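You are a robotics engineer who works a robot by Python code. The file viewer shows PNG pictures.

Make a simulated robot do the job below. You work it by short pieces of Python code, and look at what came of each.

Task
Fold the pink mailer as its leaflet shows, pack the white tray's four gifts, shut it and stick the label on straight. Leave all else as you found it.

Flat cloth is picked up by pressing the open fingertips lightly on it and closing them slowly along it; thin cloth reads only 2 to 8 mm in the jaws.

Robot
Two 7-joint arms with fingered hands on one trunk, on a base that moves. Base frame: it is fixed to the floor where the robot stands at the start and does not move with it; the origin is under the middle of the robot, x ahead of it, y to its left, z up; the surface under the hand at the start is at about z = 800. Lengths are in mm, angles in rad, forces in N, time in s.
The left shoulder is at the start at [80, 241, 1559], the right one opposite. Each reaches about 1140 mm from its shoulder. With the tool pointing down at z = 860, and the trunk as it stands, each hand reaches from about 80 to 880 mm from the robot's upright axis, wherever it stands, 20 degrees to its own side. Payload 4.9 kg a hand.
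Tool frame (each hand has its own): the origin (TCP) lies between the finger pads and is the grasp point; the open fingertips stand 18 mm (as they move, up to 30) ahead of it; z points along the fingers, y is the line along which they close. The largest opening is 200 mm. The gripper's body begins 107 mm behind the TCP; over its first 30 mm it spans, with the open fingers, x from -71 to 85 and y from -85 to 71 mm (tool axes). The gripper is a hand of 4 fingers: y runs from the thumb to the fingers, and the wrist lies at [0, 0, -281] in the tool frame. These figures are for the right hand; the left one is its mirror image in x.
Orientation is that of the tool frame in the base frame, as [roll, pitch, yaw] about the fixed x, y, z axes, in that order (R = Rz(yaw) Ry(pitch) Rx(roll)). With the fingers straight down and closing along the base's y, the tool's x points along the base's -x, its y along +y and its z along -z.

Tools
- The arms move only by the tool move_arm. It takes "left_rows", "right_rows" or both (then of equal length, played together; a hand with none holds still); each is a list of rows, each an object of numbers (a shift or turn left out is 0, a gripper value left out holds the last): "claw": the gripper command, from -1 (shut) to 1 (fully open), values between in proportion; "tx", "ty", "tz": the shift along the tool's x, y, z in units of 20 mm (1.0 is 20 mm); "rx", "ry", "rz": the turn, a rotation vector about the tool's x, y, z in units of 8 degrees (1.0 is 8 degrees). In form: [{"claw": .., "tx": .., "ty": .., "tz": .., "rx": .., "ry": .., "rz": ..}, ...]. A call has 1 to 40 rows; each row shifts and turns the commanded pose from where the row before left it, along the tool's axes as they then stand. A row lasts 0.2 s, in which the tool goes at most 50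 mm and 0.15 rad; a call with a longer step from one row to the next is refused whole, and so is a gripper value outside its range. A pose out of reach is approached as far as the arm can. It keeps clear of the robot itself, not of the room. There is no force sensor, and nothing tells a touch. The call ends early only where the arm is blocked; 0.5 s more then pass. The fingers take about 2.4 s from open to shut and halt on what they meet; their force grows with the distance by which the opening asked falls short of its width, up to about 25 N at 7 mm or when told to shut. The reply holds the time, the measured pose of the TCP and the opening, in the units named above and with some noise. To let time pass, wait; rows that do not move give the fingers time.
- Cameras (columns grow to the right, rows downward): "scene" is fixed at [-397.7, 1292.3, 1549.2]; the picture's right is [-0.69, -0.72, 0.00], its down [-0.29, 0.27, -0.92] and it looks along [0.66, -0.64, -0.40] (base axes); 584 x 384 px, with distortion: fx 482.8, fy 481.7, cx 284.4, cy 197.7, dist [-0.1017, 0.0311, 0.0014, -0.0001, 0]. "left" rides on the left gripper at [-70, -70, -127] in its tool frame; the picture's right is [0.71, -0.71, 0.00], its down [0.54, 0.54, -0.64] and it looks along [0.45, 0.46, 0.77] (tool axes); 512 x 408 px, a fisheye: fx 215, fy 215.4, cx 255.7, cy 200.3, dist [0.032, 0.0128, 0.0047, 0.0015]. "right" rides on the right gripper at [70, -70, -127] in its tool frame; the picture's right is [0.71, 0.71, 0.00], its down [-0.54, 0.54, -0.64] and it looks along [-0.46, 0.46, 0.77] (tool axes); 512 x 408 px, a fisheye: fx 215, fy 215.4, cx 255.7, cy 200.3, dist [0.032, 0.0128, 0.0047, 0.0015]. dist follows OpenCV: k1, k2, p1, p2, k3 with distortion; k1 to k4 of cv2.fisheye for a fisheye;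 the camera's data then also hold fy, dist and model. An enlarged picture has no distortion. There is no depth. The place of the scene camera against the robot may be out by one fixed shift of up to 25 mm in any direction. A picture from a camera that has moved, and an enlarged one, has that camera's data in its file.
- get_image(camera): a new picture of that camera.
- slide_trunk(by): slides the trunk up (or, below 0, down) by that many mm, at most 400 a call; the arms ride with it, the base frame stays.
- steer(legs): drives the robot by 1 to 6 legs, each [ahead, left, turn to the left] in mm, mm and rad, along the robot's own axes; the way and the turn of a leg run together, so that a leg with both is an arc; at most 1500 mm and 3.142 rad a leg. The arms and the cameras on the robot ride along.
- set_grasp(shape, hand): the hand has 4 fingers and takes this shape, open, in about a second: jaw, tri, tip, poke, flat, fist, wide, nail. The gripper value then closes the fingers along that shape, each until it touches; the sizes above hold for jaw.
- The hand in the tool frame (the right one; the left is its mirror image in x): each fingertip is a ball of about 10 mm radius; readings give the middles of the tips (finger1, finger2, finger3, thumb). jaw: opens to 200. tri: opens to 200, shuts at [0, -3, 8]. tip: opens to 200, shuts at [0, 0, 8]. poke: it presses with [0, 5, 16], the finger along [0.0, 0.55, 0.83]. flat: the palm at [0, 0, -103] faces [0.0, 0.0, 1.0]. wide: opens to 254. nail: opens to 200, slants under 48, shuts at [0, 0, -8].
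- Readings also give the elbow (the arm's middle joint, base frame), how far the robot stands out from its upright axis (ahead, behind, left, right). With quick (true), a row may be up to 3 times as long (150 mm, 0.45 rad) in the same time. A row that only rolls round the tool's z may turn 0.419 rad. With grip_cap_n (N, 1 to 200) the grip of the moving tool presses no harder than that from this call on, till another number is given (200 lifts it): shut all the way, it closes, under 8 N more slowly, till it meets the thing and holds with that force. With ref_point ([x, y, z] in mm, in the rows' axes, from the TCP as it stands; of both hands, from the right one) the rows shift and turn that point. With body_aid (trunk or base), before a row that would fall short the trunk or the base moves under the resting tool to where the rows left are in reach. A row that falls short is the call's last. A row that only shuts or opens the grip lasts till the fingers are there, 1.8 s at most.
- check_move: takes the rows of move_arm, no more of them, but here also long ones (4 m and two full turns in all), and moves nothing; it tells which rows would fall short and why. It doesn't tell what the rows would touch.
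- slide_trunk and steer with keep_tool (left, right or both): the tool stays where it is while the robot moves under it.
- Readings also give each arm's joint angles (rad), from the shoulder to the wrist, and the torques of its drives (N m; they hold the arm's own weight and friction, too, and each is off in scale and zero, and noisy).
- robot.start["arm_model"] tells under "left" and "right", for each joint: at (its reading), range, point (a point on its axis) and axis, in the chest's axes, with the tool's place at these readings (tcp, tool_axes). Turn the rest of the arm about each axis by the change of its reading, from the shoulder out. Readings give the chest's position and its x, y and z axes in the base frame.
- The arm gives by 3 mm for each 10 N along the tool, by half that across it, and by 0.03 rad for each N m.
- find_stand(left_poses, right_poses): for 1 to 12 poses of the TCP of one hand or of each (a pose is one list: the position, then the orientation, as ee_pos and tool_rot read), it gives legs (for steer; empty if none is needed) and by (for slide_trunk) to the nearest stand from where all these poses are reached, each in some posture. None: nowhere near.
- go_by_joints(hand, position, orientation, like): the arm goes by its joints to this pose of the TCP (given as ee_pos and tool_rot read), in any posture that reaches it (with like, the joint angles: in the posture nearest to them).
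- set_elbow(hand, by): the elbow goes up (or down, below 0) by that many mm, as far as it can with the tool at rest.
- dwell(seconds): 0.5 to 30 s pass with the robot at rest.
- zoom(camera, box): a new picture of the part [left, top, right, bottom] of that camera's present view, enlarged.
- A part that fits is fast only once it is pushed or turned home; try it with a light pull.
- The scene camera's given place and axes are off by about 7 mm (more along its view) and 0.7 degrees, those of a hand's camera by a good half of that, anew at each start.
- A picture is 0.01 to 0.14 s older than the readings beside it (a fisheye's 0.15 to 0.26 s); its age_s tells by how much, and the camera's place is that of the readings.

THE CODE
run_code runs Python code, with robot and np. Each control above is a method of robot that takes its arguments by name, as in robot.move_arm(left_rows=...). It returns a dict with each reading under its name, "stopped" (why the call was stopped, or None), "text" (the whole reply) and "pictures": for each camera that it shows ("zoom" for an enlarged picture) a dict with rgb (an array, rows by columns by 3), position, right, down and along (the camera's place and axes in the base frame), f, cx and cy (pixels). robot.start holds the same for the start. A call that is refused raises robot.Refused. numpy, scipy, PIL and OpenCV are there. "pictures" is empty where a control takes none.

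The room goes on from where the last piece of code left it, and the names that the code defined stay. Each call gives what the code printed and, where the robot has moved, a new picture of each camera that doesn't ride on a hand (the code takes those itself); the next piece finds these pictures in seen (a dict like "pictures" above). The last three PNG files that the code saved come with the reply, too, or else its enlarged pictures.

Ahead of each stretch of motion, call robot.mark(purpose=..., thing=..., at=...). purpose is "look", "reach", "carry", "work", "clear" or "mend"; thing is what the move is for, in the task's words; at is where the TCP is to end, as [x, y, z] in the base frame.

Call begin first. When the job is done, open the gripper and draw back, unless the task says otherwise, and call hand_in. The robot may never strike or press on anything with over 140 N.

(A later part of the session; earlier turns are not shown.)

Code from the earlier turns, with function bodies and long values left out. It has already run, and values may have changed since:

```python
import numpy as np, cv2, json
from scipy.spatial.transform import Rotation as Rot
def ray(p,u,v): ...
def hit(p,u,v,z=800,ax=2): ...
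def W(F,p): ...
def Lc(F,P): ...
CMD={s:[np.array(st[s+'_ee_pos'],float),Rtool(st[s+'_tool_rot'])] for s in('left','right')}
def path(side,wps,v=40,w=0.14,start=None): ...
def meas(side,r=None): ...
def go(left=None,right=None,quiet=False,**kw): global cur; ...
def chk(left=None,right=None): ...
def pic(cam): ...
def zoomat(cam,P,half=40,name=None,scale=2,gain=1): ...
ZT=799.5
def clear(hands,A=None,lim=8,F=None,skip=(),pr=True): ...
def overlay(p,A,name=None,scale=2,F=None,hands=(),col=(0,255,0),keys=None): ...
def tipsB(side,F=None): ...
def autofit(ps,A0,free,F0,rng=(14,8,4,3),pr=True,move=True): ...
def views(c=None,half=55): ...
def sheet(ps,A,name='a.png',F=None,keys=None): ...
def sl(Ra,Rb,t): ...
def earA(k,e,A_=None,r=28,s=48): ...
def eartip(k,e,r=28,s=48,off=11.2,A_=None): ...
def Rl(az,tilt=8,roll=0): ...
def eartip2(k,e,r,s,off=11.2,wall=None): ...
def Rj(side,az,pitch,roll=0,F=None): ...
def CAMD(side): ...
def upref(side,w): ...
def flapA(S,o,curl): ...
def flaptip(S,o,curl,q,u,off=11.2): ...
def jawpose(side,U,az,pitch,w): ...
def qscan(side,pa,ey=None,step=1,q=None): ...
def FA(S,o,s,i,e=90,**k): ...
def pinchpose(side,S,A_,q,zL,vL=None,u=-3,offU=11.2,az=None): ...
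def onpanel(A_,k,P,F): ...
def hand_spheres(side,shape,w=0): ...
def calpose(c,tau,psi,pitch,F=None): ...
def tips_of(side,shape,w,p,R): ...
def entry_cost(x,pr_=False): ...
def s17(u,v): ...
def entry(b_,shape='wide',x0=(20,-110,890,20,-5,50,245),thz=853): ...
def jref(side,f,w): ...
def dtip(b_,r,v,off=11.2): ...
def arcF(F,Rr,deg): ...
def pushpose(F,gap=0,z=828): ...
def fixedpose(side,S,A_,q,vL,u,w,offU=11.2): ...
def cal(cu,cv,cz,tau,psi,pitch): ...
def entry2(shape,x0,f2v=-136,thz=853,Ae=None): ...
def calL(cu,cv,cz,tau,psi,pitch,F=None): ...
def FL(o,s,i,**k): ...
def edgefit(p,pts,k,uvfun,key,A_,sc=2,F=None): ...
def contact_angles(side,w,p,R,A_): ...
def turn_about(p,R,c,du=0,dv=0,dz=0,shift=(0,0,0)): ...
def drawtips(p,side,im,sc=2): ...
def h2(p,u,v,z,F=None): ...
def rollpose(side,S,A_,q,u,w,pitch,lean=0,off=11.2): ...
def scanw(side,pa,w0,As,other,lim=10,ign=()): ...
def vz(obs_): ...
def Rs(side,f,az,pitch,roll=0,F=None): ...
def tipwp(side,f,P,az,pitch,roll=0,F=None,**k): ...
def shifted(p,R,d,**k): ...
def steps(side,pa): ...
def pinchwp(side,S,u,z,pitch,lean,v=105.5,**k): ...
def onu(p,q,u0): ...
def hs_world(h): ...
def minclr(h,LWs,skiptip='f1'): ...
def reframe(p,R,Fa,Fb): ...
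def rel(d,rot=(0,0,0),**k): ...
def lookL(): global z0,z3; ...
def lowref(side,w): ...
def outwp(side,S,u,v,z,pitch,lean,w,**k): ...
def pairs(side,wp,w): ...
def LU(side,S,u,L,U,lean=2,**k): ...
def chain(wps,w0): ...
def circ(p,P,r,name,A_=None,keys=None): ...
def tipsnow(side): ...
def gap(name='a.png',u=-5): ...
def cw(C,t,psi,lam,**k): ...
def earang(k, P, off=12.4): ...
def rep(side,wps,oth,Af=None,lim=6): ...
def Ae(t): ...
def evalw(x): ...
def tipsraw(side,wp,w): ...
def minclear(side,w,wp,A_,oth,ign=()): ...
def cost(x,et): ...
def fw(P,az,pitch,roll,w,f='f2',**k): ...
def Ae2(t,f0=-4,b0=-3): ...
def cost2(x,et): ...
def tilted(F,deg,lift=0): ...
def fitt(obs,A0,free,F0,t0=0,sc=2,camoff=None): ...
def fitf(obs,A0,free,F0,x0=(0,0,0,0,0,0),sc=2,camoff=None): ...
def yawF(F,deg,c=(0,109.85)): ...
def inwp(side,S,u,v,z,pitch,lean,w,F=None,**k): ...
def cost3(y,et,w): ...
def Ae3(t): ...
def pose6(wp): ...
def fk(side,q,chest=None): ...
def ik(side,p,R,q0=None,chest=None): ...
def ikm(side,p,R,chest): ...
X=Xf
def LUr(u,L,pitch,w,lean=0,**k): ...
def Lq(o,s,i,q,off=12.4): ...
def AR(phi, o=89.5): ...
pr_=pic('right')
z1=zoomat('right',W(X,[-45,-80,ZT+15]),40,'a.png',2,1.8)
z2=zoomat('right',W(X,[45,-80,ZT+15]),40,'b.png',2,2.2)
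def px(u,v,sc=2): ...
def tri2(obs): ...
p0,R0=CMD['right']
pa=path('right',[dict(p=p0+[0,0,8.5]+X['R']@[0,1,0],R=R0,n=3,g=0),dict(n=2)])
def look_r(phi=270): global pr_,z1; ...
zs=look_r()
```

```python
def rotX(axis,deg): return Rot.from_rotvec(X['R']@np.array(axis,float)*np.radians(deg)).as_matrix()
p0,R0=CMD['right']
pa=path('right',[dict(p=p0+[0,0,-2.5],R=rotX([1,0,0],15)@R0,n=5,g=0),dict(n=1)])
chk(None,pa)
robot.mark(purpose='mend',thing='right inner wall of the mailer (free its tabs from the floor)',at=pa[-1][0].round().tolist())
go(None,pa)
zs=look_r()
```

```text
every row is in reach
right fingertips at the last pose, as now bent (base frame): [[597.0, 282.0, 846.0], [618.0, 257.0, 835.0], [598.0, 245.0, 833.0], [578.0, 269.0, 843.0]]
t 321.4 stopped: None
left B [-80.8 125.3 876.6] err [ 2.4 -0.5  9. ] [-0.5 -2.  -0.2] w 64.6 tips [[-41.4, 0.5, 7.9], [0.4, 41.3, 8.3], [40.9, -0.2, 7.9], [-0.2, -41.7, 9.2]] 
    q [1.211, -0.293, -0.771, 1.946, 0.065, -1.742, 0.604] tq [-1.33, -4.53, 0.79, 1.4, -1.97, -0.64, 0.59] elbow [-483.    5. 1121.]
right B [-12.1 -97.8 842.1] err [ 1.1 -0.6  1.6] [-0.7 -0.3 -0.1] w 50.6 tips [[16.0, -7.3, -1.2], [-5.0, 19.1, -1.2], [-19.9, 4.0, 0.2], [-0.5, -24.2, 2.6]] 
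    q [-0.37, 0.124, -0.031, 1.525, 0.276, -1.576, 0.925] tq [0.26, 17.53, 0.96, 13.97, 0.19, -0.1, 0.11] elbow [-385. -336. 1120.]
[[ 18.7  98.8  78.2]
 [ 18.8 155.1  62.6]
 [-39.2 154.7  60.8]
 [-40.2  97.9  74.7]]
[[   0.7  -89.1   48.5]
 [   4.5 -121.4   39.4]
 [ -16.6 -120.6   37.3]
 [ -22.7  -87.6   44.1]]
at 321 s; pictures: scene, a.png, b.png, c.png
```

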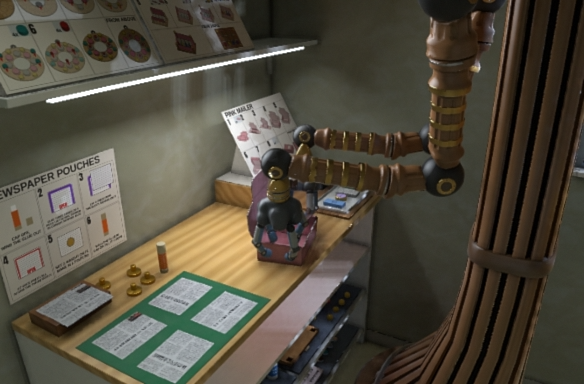

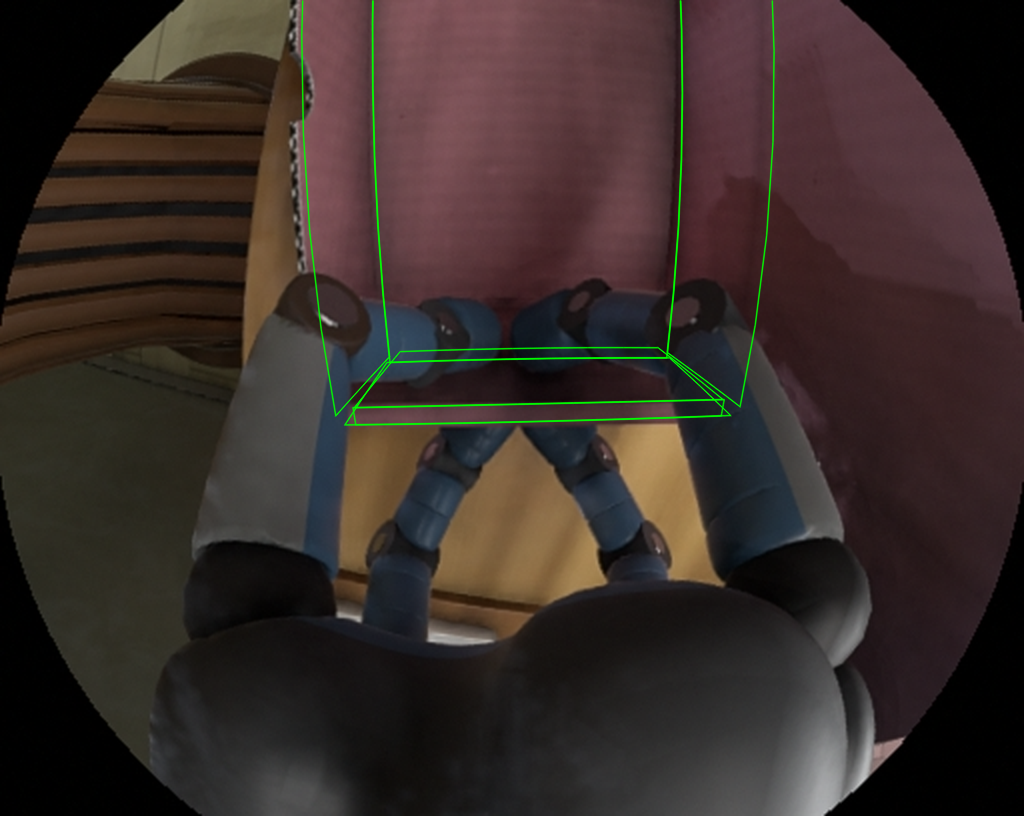

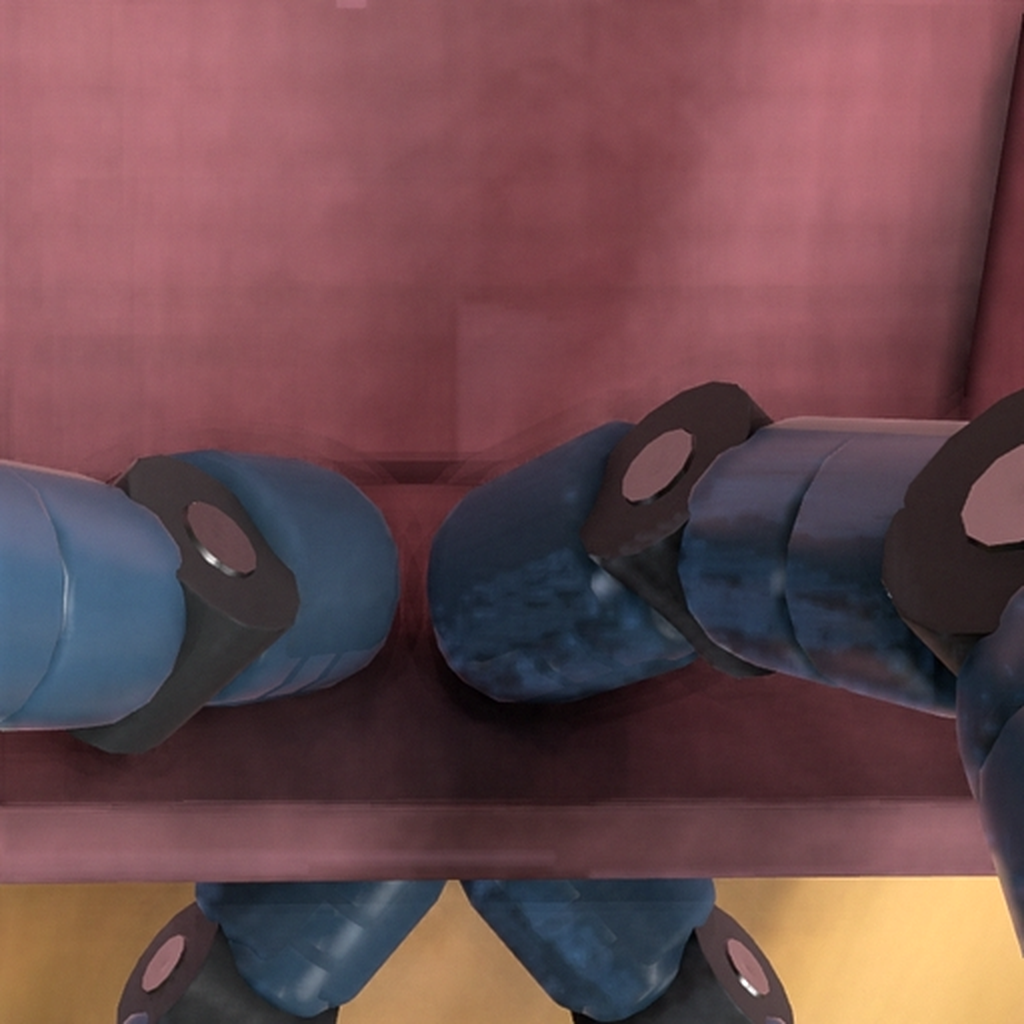

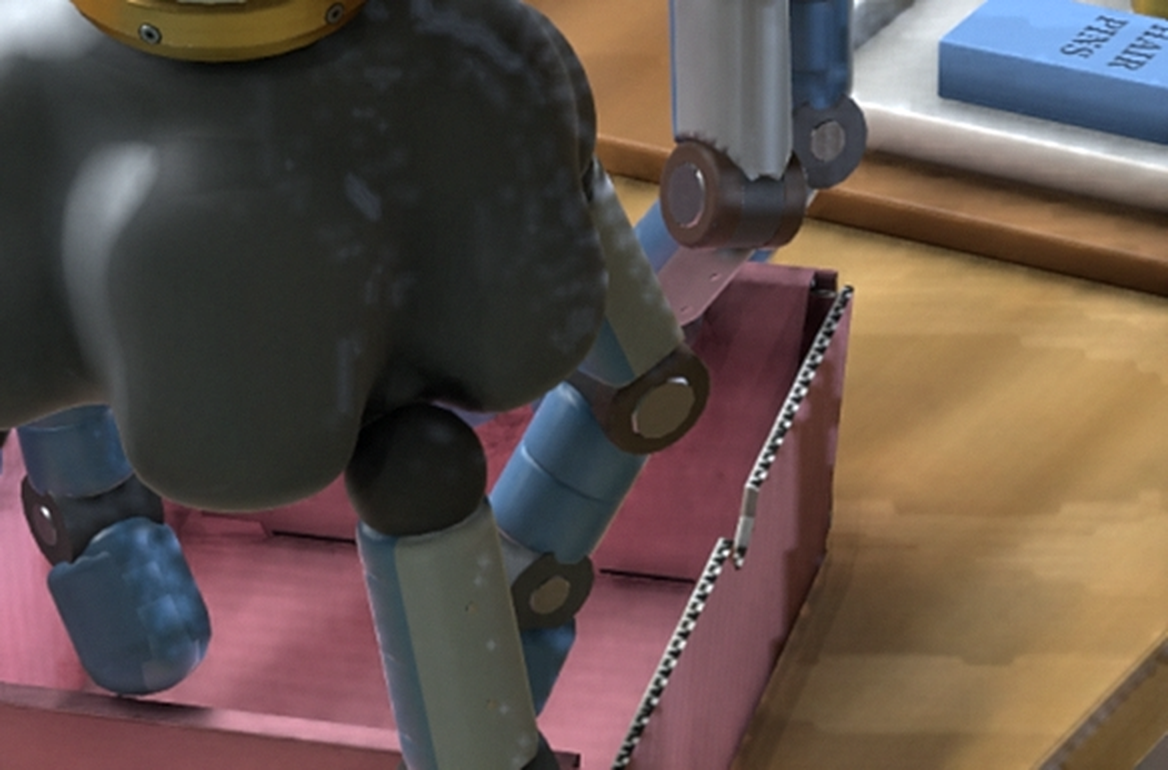

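```python
wa=LU('right','R',-6.5,(123,34),(66,44),lean=2,n=4)
wb=LU('right','R',-6.5,(123,23),(65.3,27),lean=2,n=3)
wb['g']=wa['g']; print(wa['g'])
pa=path('right',chain([wa,wb],45))
print(steps('right',pa)); oth=('left','jaw',64,*meas('left'))
print(clear([('right','jaw',62,wb['p'],wb['R']),oth],AR(238),F=X,pr=False))
robot.mark(purpose='mend',thing='right inner wall of the mailer (regrip lower)',at=pa[-1][0].round().tolist())
go(None,pa)
zs=look_r(238)
```

```text
61.84130986244051
[(2, np.float64(1.7)), (2, np.float64(1.7)), (2, np.float64(1.7)), (2, np.float64(1.7)), (5, np.float64(2.0)), (5, np.float64(2.0)), (5, np.float64(2.0))]
[(-0.2, 'r:th.tip', 'iR'), (1.1, 'l:th.tip', 'iL'), (1.1, 'l:th.tip', 'sL'), (1.9, 'r:th.mid', 'f'), (3.0, 'r:f2.tip', 'oR'), (4.4, 'l:th.tip', 'oL'), (4.8, 'r:f2.tip', 'eBR'), (4.9, 'l:th.tip', 'eFL'), (5.3, 'r:f3.tip', 'eFR')]
t 323.3 stopped: None
left B [-80.9 125.5 876.4] err [ 2.4 -0.4  8.8] [-0.5 -2.  -0.2] w 64.5 tips [[-42.3, -0.8, 7.7], [0.4, 41.3, 8.3], [40.9, -0.2, 7.9], [-0.2, -41.7, 9.2]] 
    q [1.211, -0.293, -0.771, 1.946, 0.065, -1.744, 0.606] tq [-1.18, -4.33, 0.66, 2.04, -1.85, -0.44, 0.51] elbow [-483.    5. 1121.]
right B [-15.7 -89.1 833. ] err [ 0.5 -0.4  0.5] [-0.3  0.1 -0.1] w 59.6 tips [[33.9, -0.1, 6.7], [-0.5, 36.2, 5.9], [-34.8, -0.2, 6.1], [-0.1, -35.8, 6.7]] 
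    q [-0.438, 0.154, -0.105, 1.494, 0.068, -1.599, 1.052] tq [-0.09, 18.9, 0.76, 15.31, -0.07, 0.0, 0.19] elbow [-378. -323. 1121.]
[[ 18.4  97.5  78.6]
 [ 18.7 155.2  62.4]
 [-39.2 154.8  60.6]
 [-40.2  98.1  74.5]]
[[  17.6  -70.8   29.1]
 [  19.  -120.7   26.8]
 [ -31.  -119.2   25.1]
 [ -31.7  -69.5   27.6]]
at 323 s; pictures: scene, a.png, b.png, c.png
```

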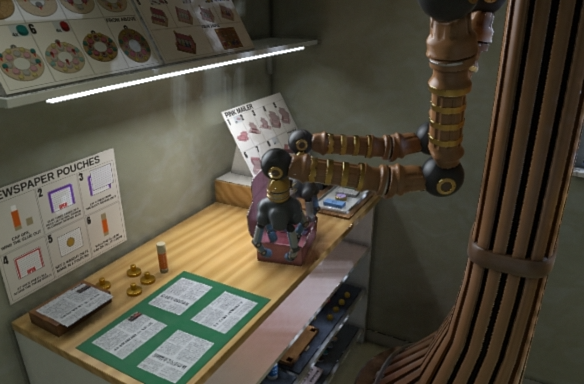

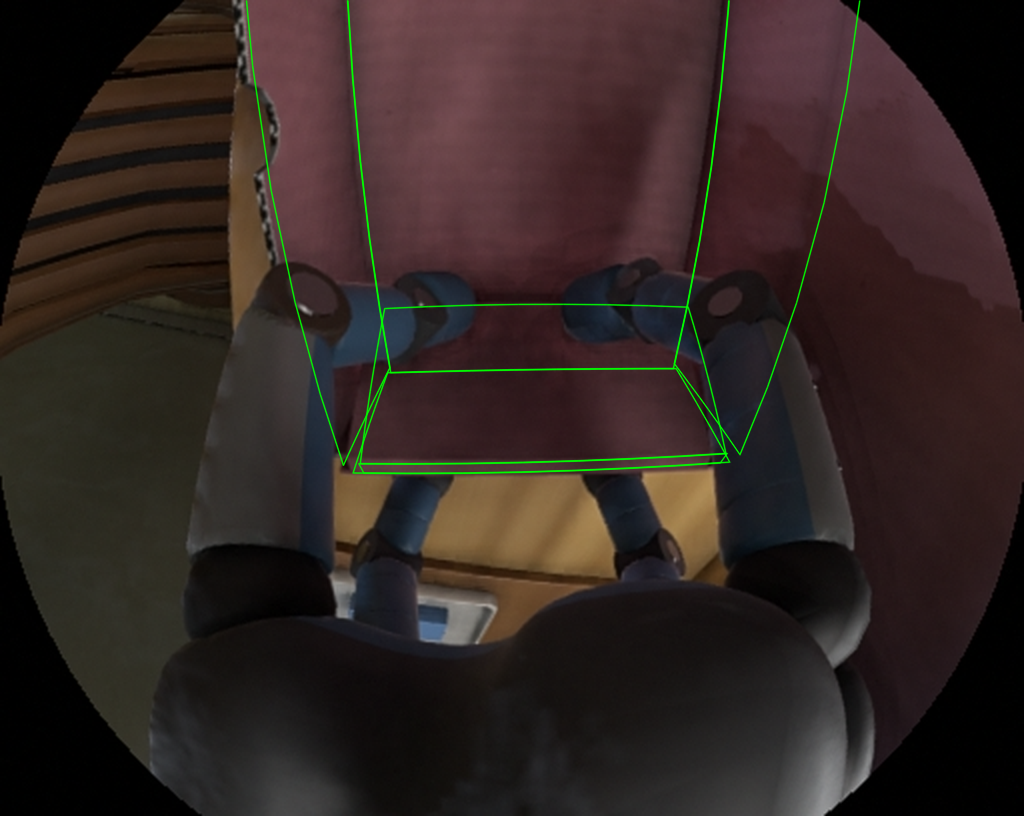

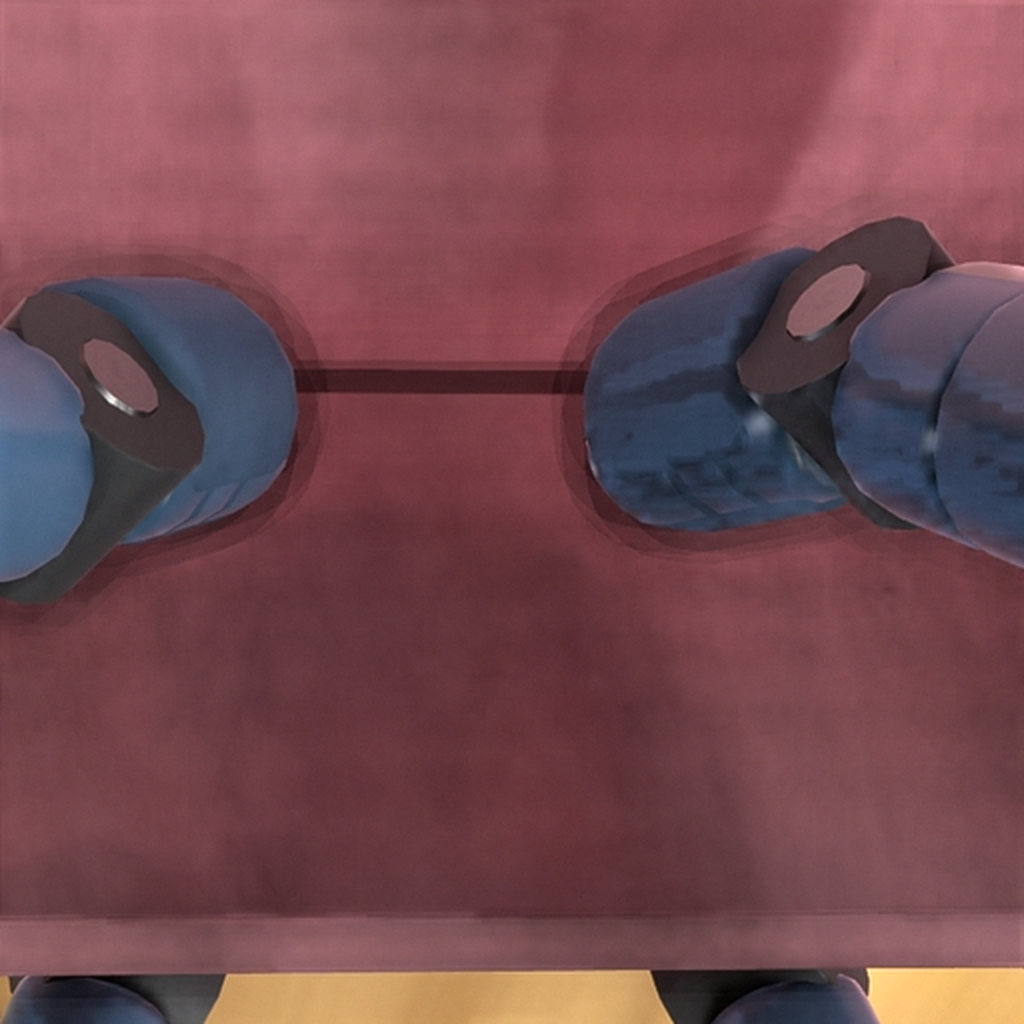

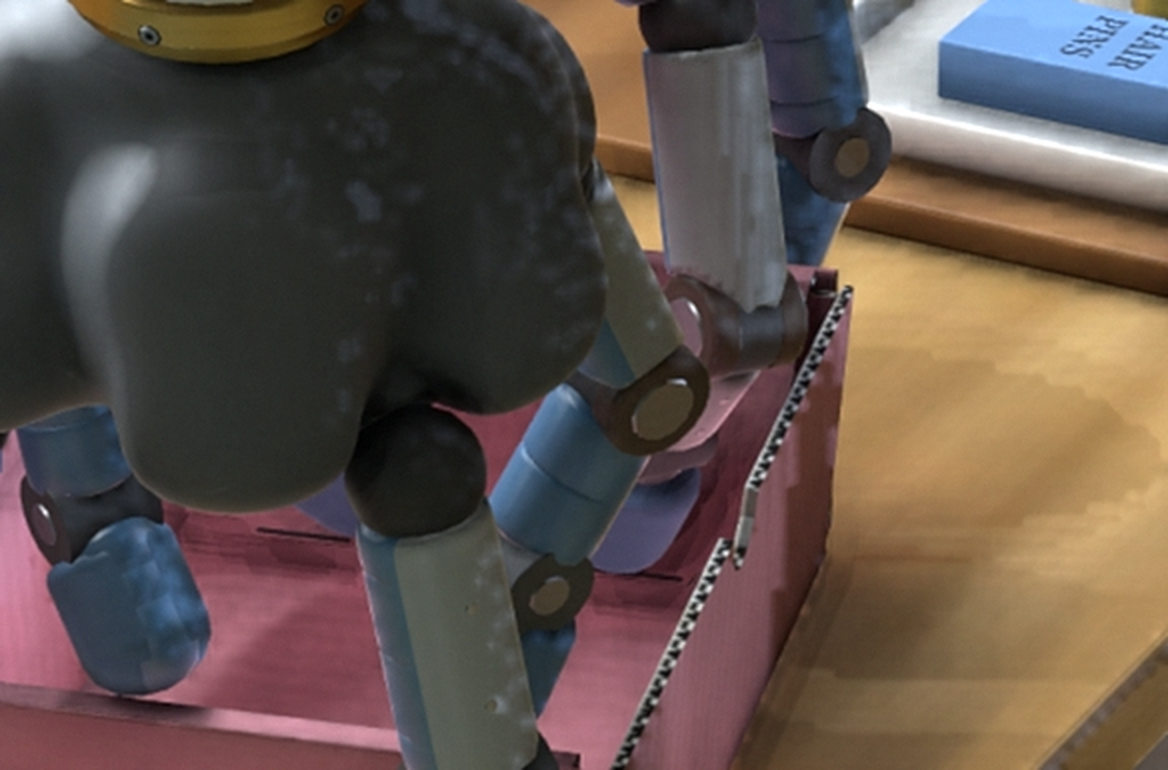

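```python
ws=[LU('right','R',-6.5,(121.5,20),(76.3,22.5),lean=2,n=2),LU('right','R',-6.5,(121.2,18.5),(83.5,20),lean=2,n=2),LU('right','R',-6.5,(121,17.5),(88.5,18.5),lean=2,n=2)]
ws[-1]['g']=15
pa=path('right',chain(ws,59))
robot.mark(purpose='work',thing='right inner wall of the mailer (press it out against the ears)',at=pa[-1][0].round().tolist())
go(None,pa)
zs=look_r(270)
```

```text
t 325.1 stopped: None
left B [-81.  125.9 876.5] err [2.3 0.  8.9] [-0.6 -2.1 -0.1] w 64.4 tips [[-42.3, -0.8, 7.7], [0.4, 41.3, 8.3], [40.9, -0.2, 7.9], [-0.2, -41.7, 9.2]] 
    q [1.213, -0.293, -0.771, 1.946, 0.066, -1.742, 0.604] tq [-1.88, -3.75, 0.15, 0.98, -1.93, -0.54, 0.58] elbow [-483.    5. 1121.]
right B [-14.4 -97.6 827.7] err [-1.1  1.   2.2] [0.1 0.1 0.3] w 48.6 tips [[21.9, -2.4, 2.5], [-1.8, 22.6, 1.4], [-21.0, 0.7, 2.2], [-0.1, -24.7, 1.7]] 
    q [-0.436, 0.154, -0.108, 1.48, 0.04, -1.592, 1.051] tq [1.5, 17.79, 2.09, 13.48, -1.1, -0.12, 0.14] elbow [-378. -323. 1121.]
[[ 18.5  98.   78.8]
 [ 18.8 155.7  62.5]
 [-39.2 155.2  60.6]
 [-40.1  98.5  74.6]]
[[   6.2  -86.4   26.8]
 [   7.3 -120.8   26.7]
 [ -21.7 -119.    25. ]
 [ -25.1  -86.3   26.5]]
at 326 s; pictures: scene, a.png, b.png, c.png
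```

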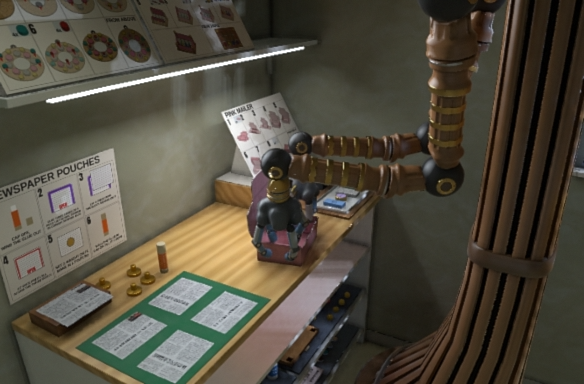

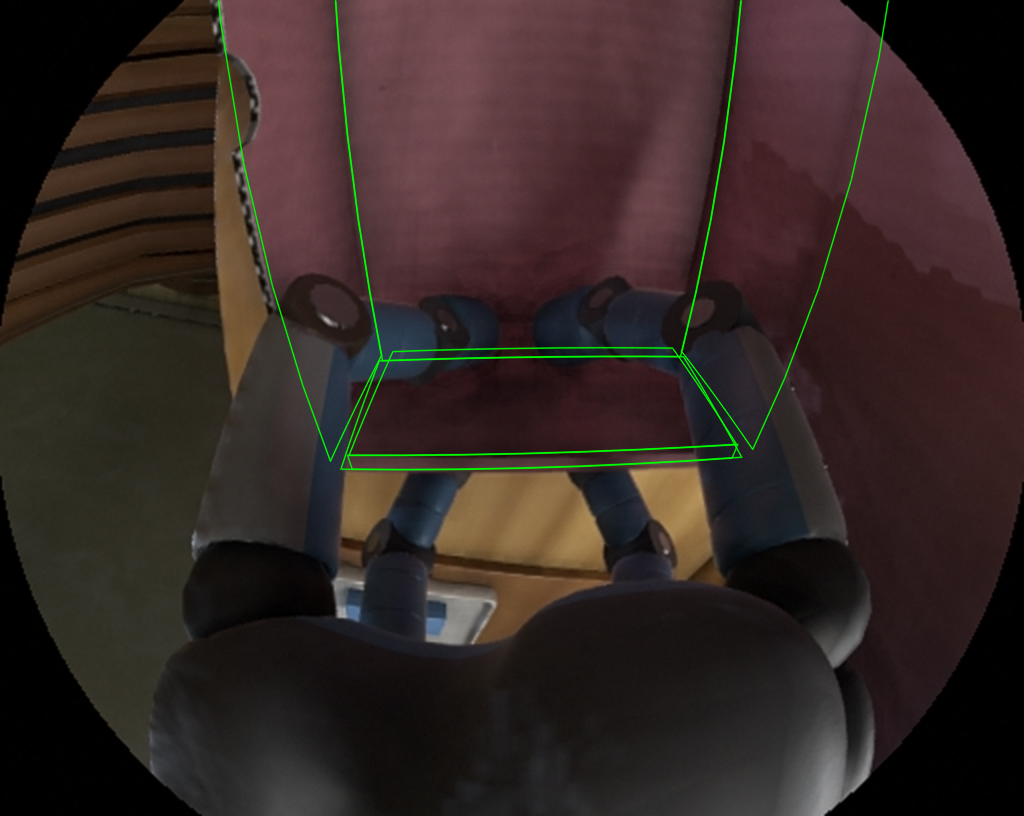

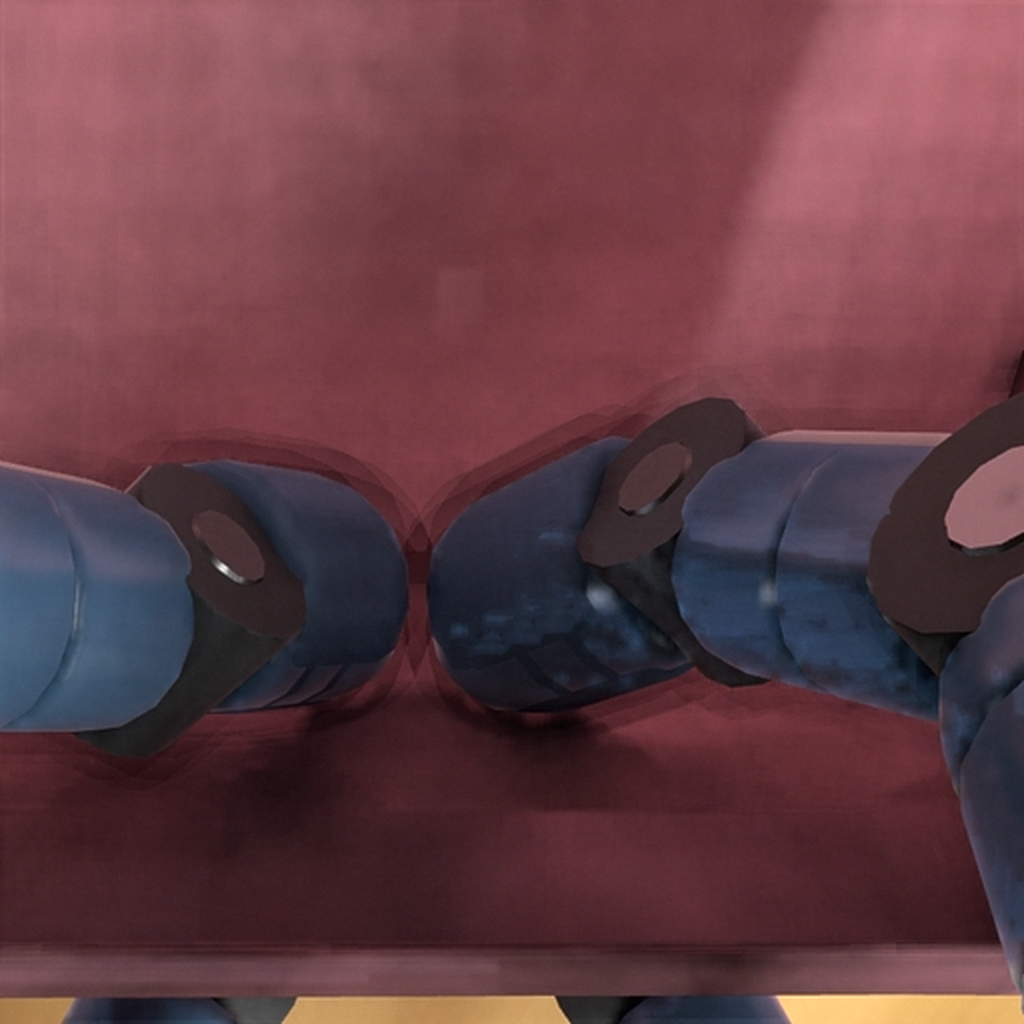

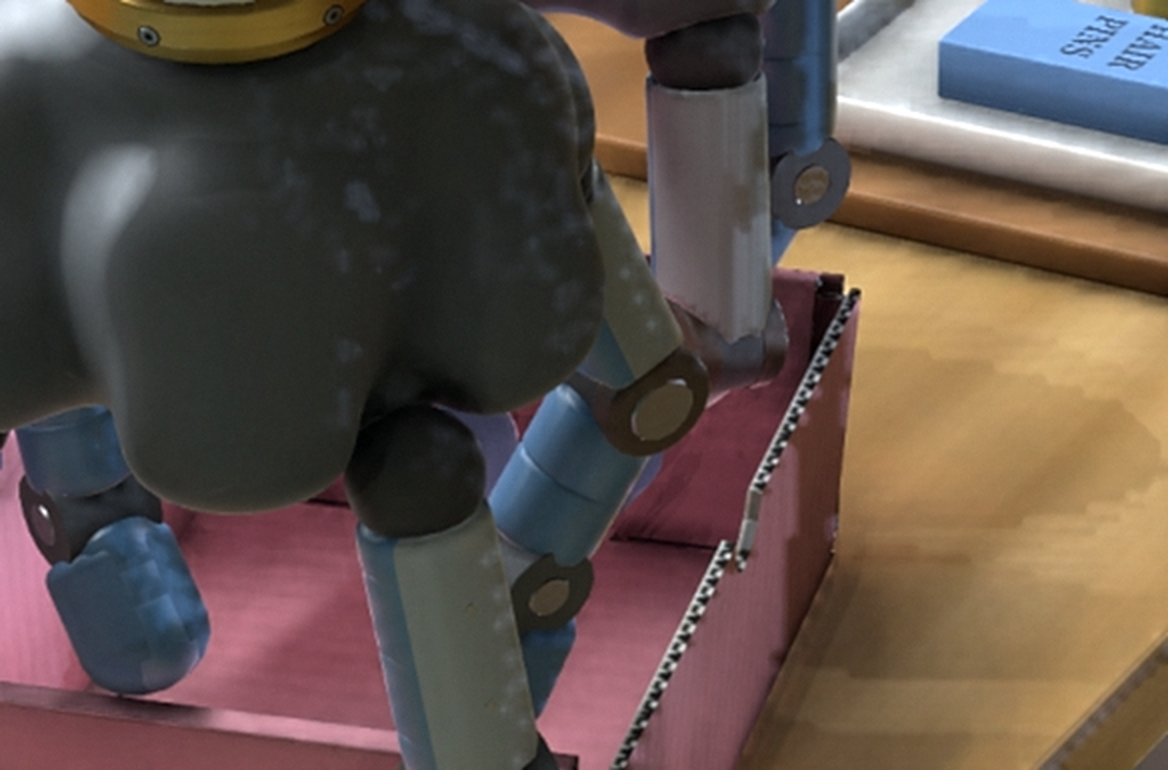

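```python
print([(Lc(X,hit(zs,*px(*q),ZT+3.4))-[0,0,ZT]).round(1) for q in [(612,539),(715,548),(305,502),(345,505)]])
print(Lc(X,tipsnow('right')).round(1)-[0,0,ZT])
p0,R0=CMD['right']
pa=path('right',[dict(p=p0+X['R']@[0,-1,0.5],R=R0,n=2,g=0),dict(n=2)])
robot.mark(purpose='work',thing='right inner wall of the mailer (press it out against the ears)',at=pa[-1][0].round().tolist())
go(None,pa)
zs=look_r(270)
```

```text
[array([-28. , -98.1,   3.4]), array([-49.6, -98.9,   3.4]), array([ 38.4, -99.9,   3.4]), array([  29.9, -100.5,    3.4])]
[[   0.5  -93.8   26.5]
 [   1.8 -118.2   24.5]
 [ -14.3 -117.5   25.5]
 [ -18.3  -93.8   24.5]]
t 327.0 stopped: None
left B [-81.  125.7 876.9] err [ 2.2 -0.2  9.3] [-0.6 -2.1 -0.1] w 64.1 tips [[-41.9, 0.8, 8.4], [0.4, 41.3, 8.3], [40.9, -0.2, 7.9], [-0.2, -41.7, 9.2]] 
    q [1.211, -0.293, -0.771, 1.948, 0.065, -1.744, 0.604] tq [-1.21, -4.85, 0.67, 1.24, -1.86, -0.47, 0.5] elbow [-483.    5. 1121.]
right B [-12.5 -98.7 825.6] err [ 0.5  0.8 -0.4] [-0.4  0.1 -0. ] w 39.9 tips [[14.3, -2.5, 0.3], [-2.9, 14.2, 0.0], [-14.5, 2.6, 0.3], [0.2, -16.8, 1.6]] 
    q [-0.436, 0.154, -0.108, 1.477, 0.03, -1.592, 1.051] tq [0.16, 21.67, 0.8, 15.96, -0.3, 0.31, 0.11] elbow [-377. -322. 1123.]
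[[ 19.3  99.   78.2]
 [ 18.6 155.6  62.9]
 [-39.3 155.   61. ]
 [-40.2  98.3  75. ]]
[[   2.3  -93.4   26.3]
 [   1.9 -117.4   26.1]
 [ -14.5 -117.4   25.2]
 [ -17.8  -93.3   24.4]]
at 327 s; pictures: scene, a.png, b.png, c.png
```

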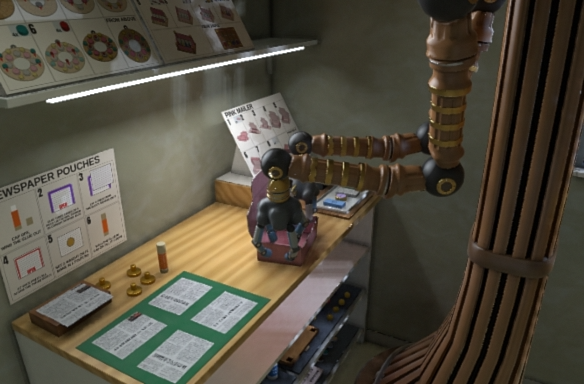

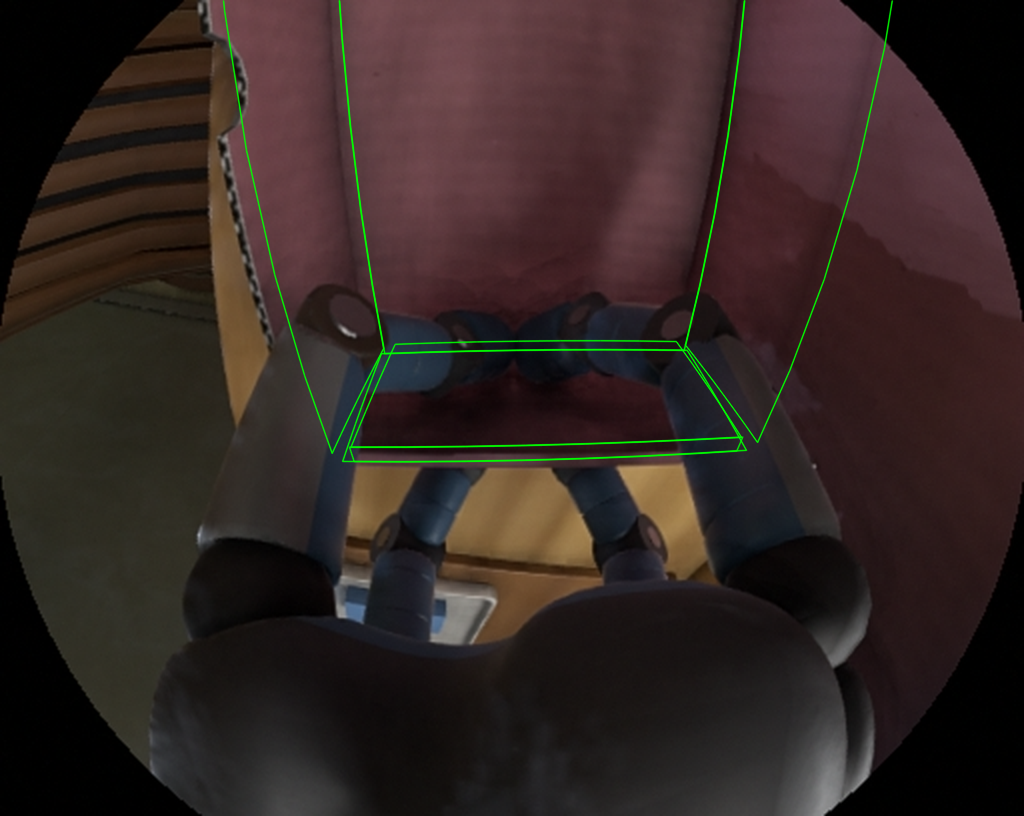

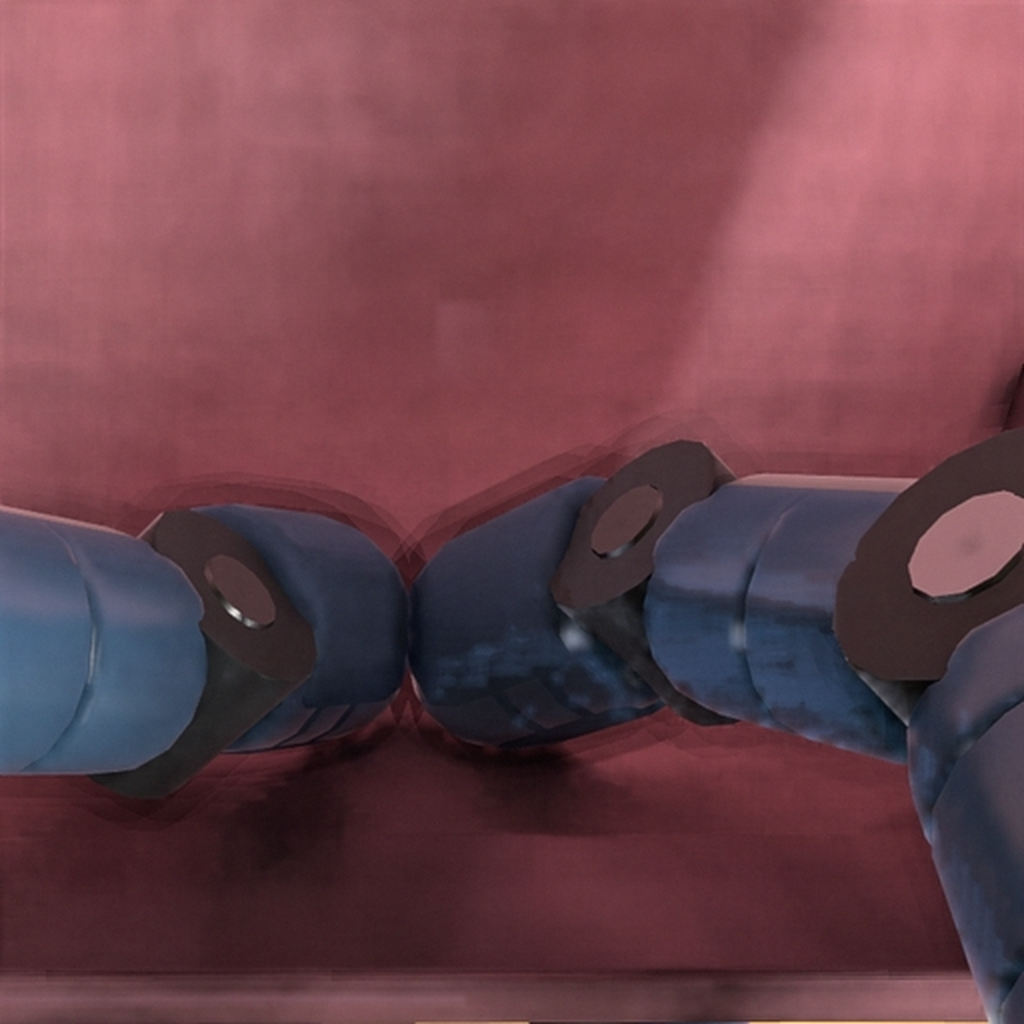

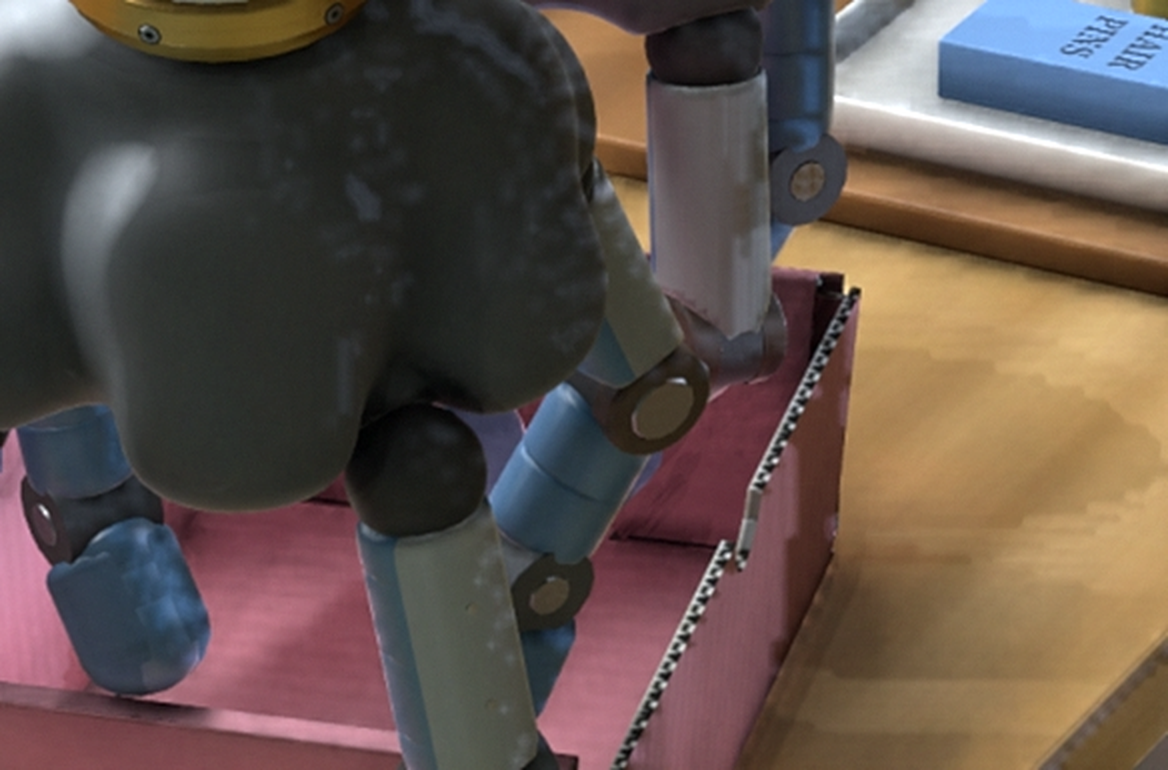

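```python
p0,R0=CMD['right']
pa=path('right',[dict(p=p0+X['R']@[0,0,-5.5],R=rotX([1,0,0],-6)@R0,n=3,g=0),dict(n=1)])
print(clear([('right','jaw',25,pa[-1][0],pa[-1][1]),('left','jaw',64,*meas('left'))],AR(270),F=X,pr=False))
robot.mark(purpose='work',thing='right inner wall of the mailer (tabs into slots)',at=pa[-1][0].round().tolist())
go(None,pa)
zs=look_r(270)
zs=zoomat('scene',W(X,[-30,-100,ZT+15]),14,'a.png',2,1.6)
```

```text
[(-1.0, 'r:th.tip', 'base'), (1.0, 'r:th.tip', 'iR'), (1.2, 'l:th.tip', 'iL'), (1.2, 'l:th.tip', 'sL'), (1.3, 'r:th.tip', 'table'), (2.4, 'r:f2.tip', 'oR'), (3.7, 'r:f2.tip', 'eBR'), (4.3, 'r:f3.tip', 'eFR'), (4.4, 'l:th.tip', 'oL'), (4.5, 'r:th.prox', 'f'), (5.0, 'l:th.tip', 'eFL')]
t 328.3 stopped: None
left B [-82.3 126.7 875.7] err [0.9 0.8 8.1] [-0.6 -1.9 -0.1] w 64.8 tips [[-42.9, -0.7, 8.1], [0.4, 41.3, 8.3], [40.9, -0.2, 7.9], [-0.2, -41.7, 9.2]] 
    q [1.211, -0.293, -0.773, 1.943, 0.065, -1.742, 0.606] tq [-1.3, -3.09, 0.19, 1.88, -1.78, -0.5, 0.59] elbow [-482.    6. 1124.]
right B [-12.2 -98.7 824.3] err [0.8 0.9 3.8] [0.3 0.  0.1] w 39.5 tips [[14.1, -2.9, -0.9], [-3.0, 13.5, -0.3], [-14.1, 1.6, 0.1], [-0.3, -16.4, 1.0]] 
    q [-0.463, 0.173, -0.138, 1.449, -0.054, -1.607, 1.098] tq [1.61, 16.06, 1.92, 11.02, -1.0, 0.7, 0.19] elbow [-370. -313. 1129.]
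[[ 17.9  98.7  77.6]
 [ 17.7 156.9  61.6]
 [-40.3 156.3  60. ]
 [-41.2  99.6  73.9]]
[[   2.1  -93.3   25.1]
 [   1.7 -117.    26.2]
 [ -14.6 -116.5   25.2]
 [ -17.6  -94.2   22.6]]
at 328 s; pictures: scene, b.png, c.png, a.png
```

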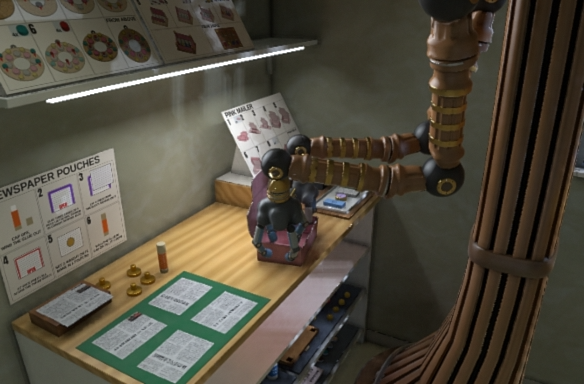

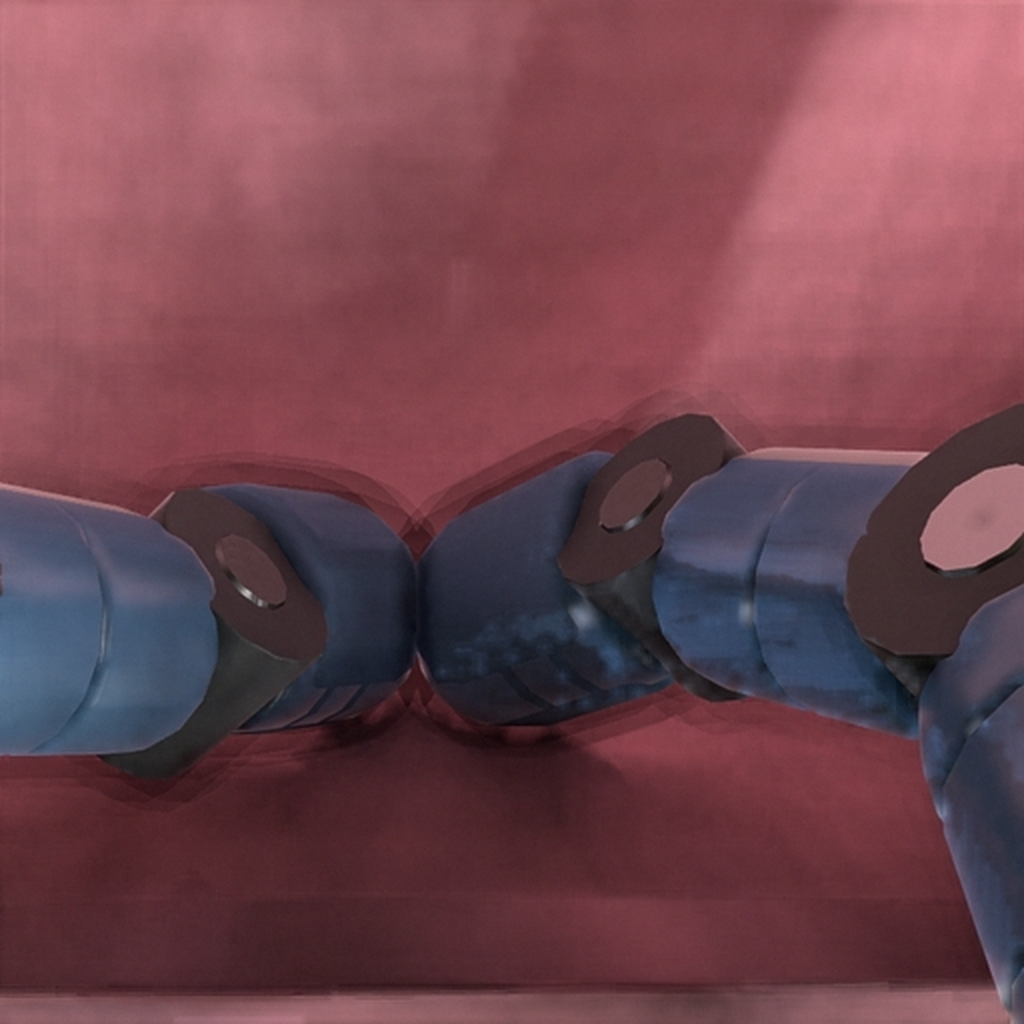

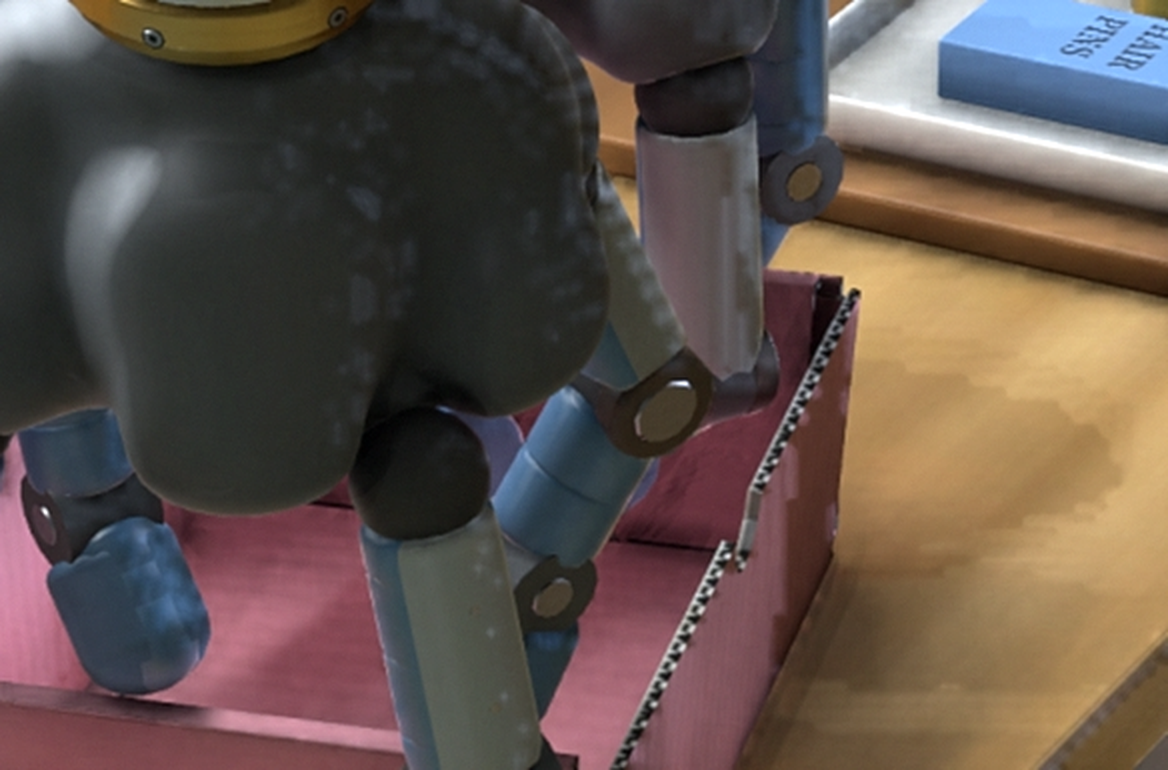

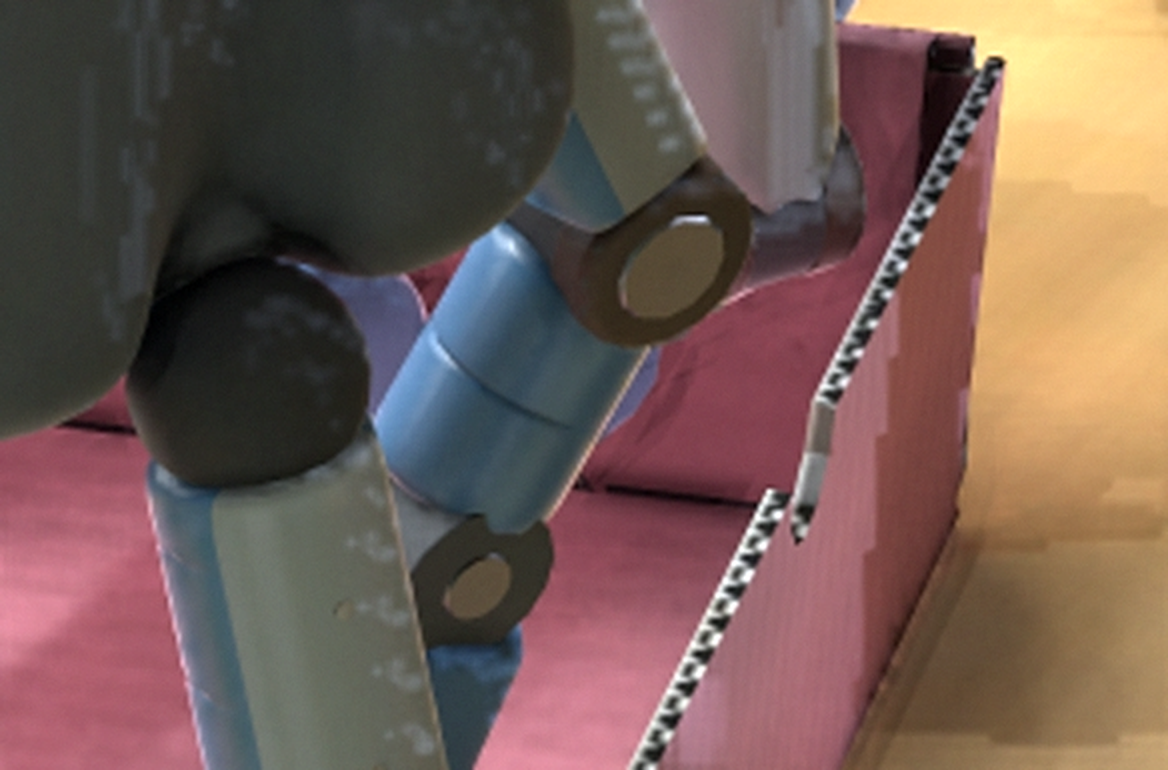

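```python
wa=LU('right','R',-6.5,(123.5,30),(64,33),lean=2,n=4); print(wa['g'])
pa=path('right',chain([wa],36))
robot.mark(purpose='work',thing='right inner wall of the mailer (ease the pinch, check the tabs hold)',at=pa[-1][0].round().tolist())
go(None,pa)
zs=look_r(270)
za=zoomat('right',W(X,[-35,-101,ZT+3]),28,'b.png',2,2.2)
zb=zoomat('right',W(X,[35,-101,ZT+3]),28,'c.png',2,2.2)
```

```text
64.2525963991615
t 330.3 stopped: None
left B [-82.9 127.3 876.9] err [0.4 1.4 9.3] [-0.6 -1.9  0. ] w 64.8 tips [[-41.1, -0.2, 8.1], [0.4, 41.3, 8.3], [40.9, -0.2, 7.9], [-0.2, -41.7, 9.2]] 
    q [1.213, -0.295, -0.771, 1.946, 0.065, -1.742, 0.606] tq [-2.14, -3.97, -0.19, 1.2, -1.59, -0.65, 0.59] elbow [-482.    7. 1122.]
right B [-16.7 -87.2 838.1] err [-0.4  1.  -0.9] [-0.5  0.1 -0.1] w 63.0 tips [[40.8, 0.0, 7.8], [-0.1, 42.3, 8.1], [-42.1, 0.1, 7.8], [0.3, -40.8, 7.6]] 
    q [-0.443, 0.157, -0.11, 1.503, 0.051, -1.616, 1.063] tq [0.91, 20.22, 1.48, 14.66, -0.56, 0.04, 0.18] elbow [-380. -322. 1122.]
[[ 16.7 101.   78.3]
 [ 17.2 157.6  62.8]
 [-40.7 157.   61.2]
 [-41.5 100.3  75.1]]
[[  22.1  -64.    32.9]
 [  23.1 -122.8   30.1]
 [ -36.4 -122.6   28.6]
 [ -35.3  -63.7   31.4]]
at 330 s; pictures: scene, a.png, b.png, c.png
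```

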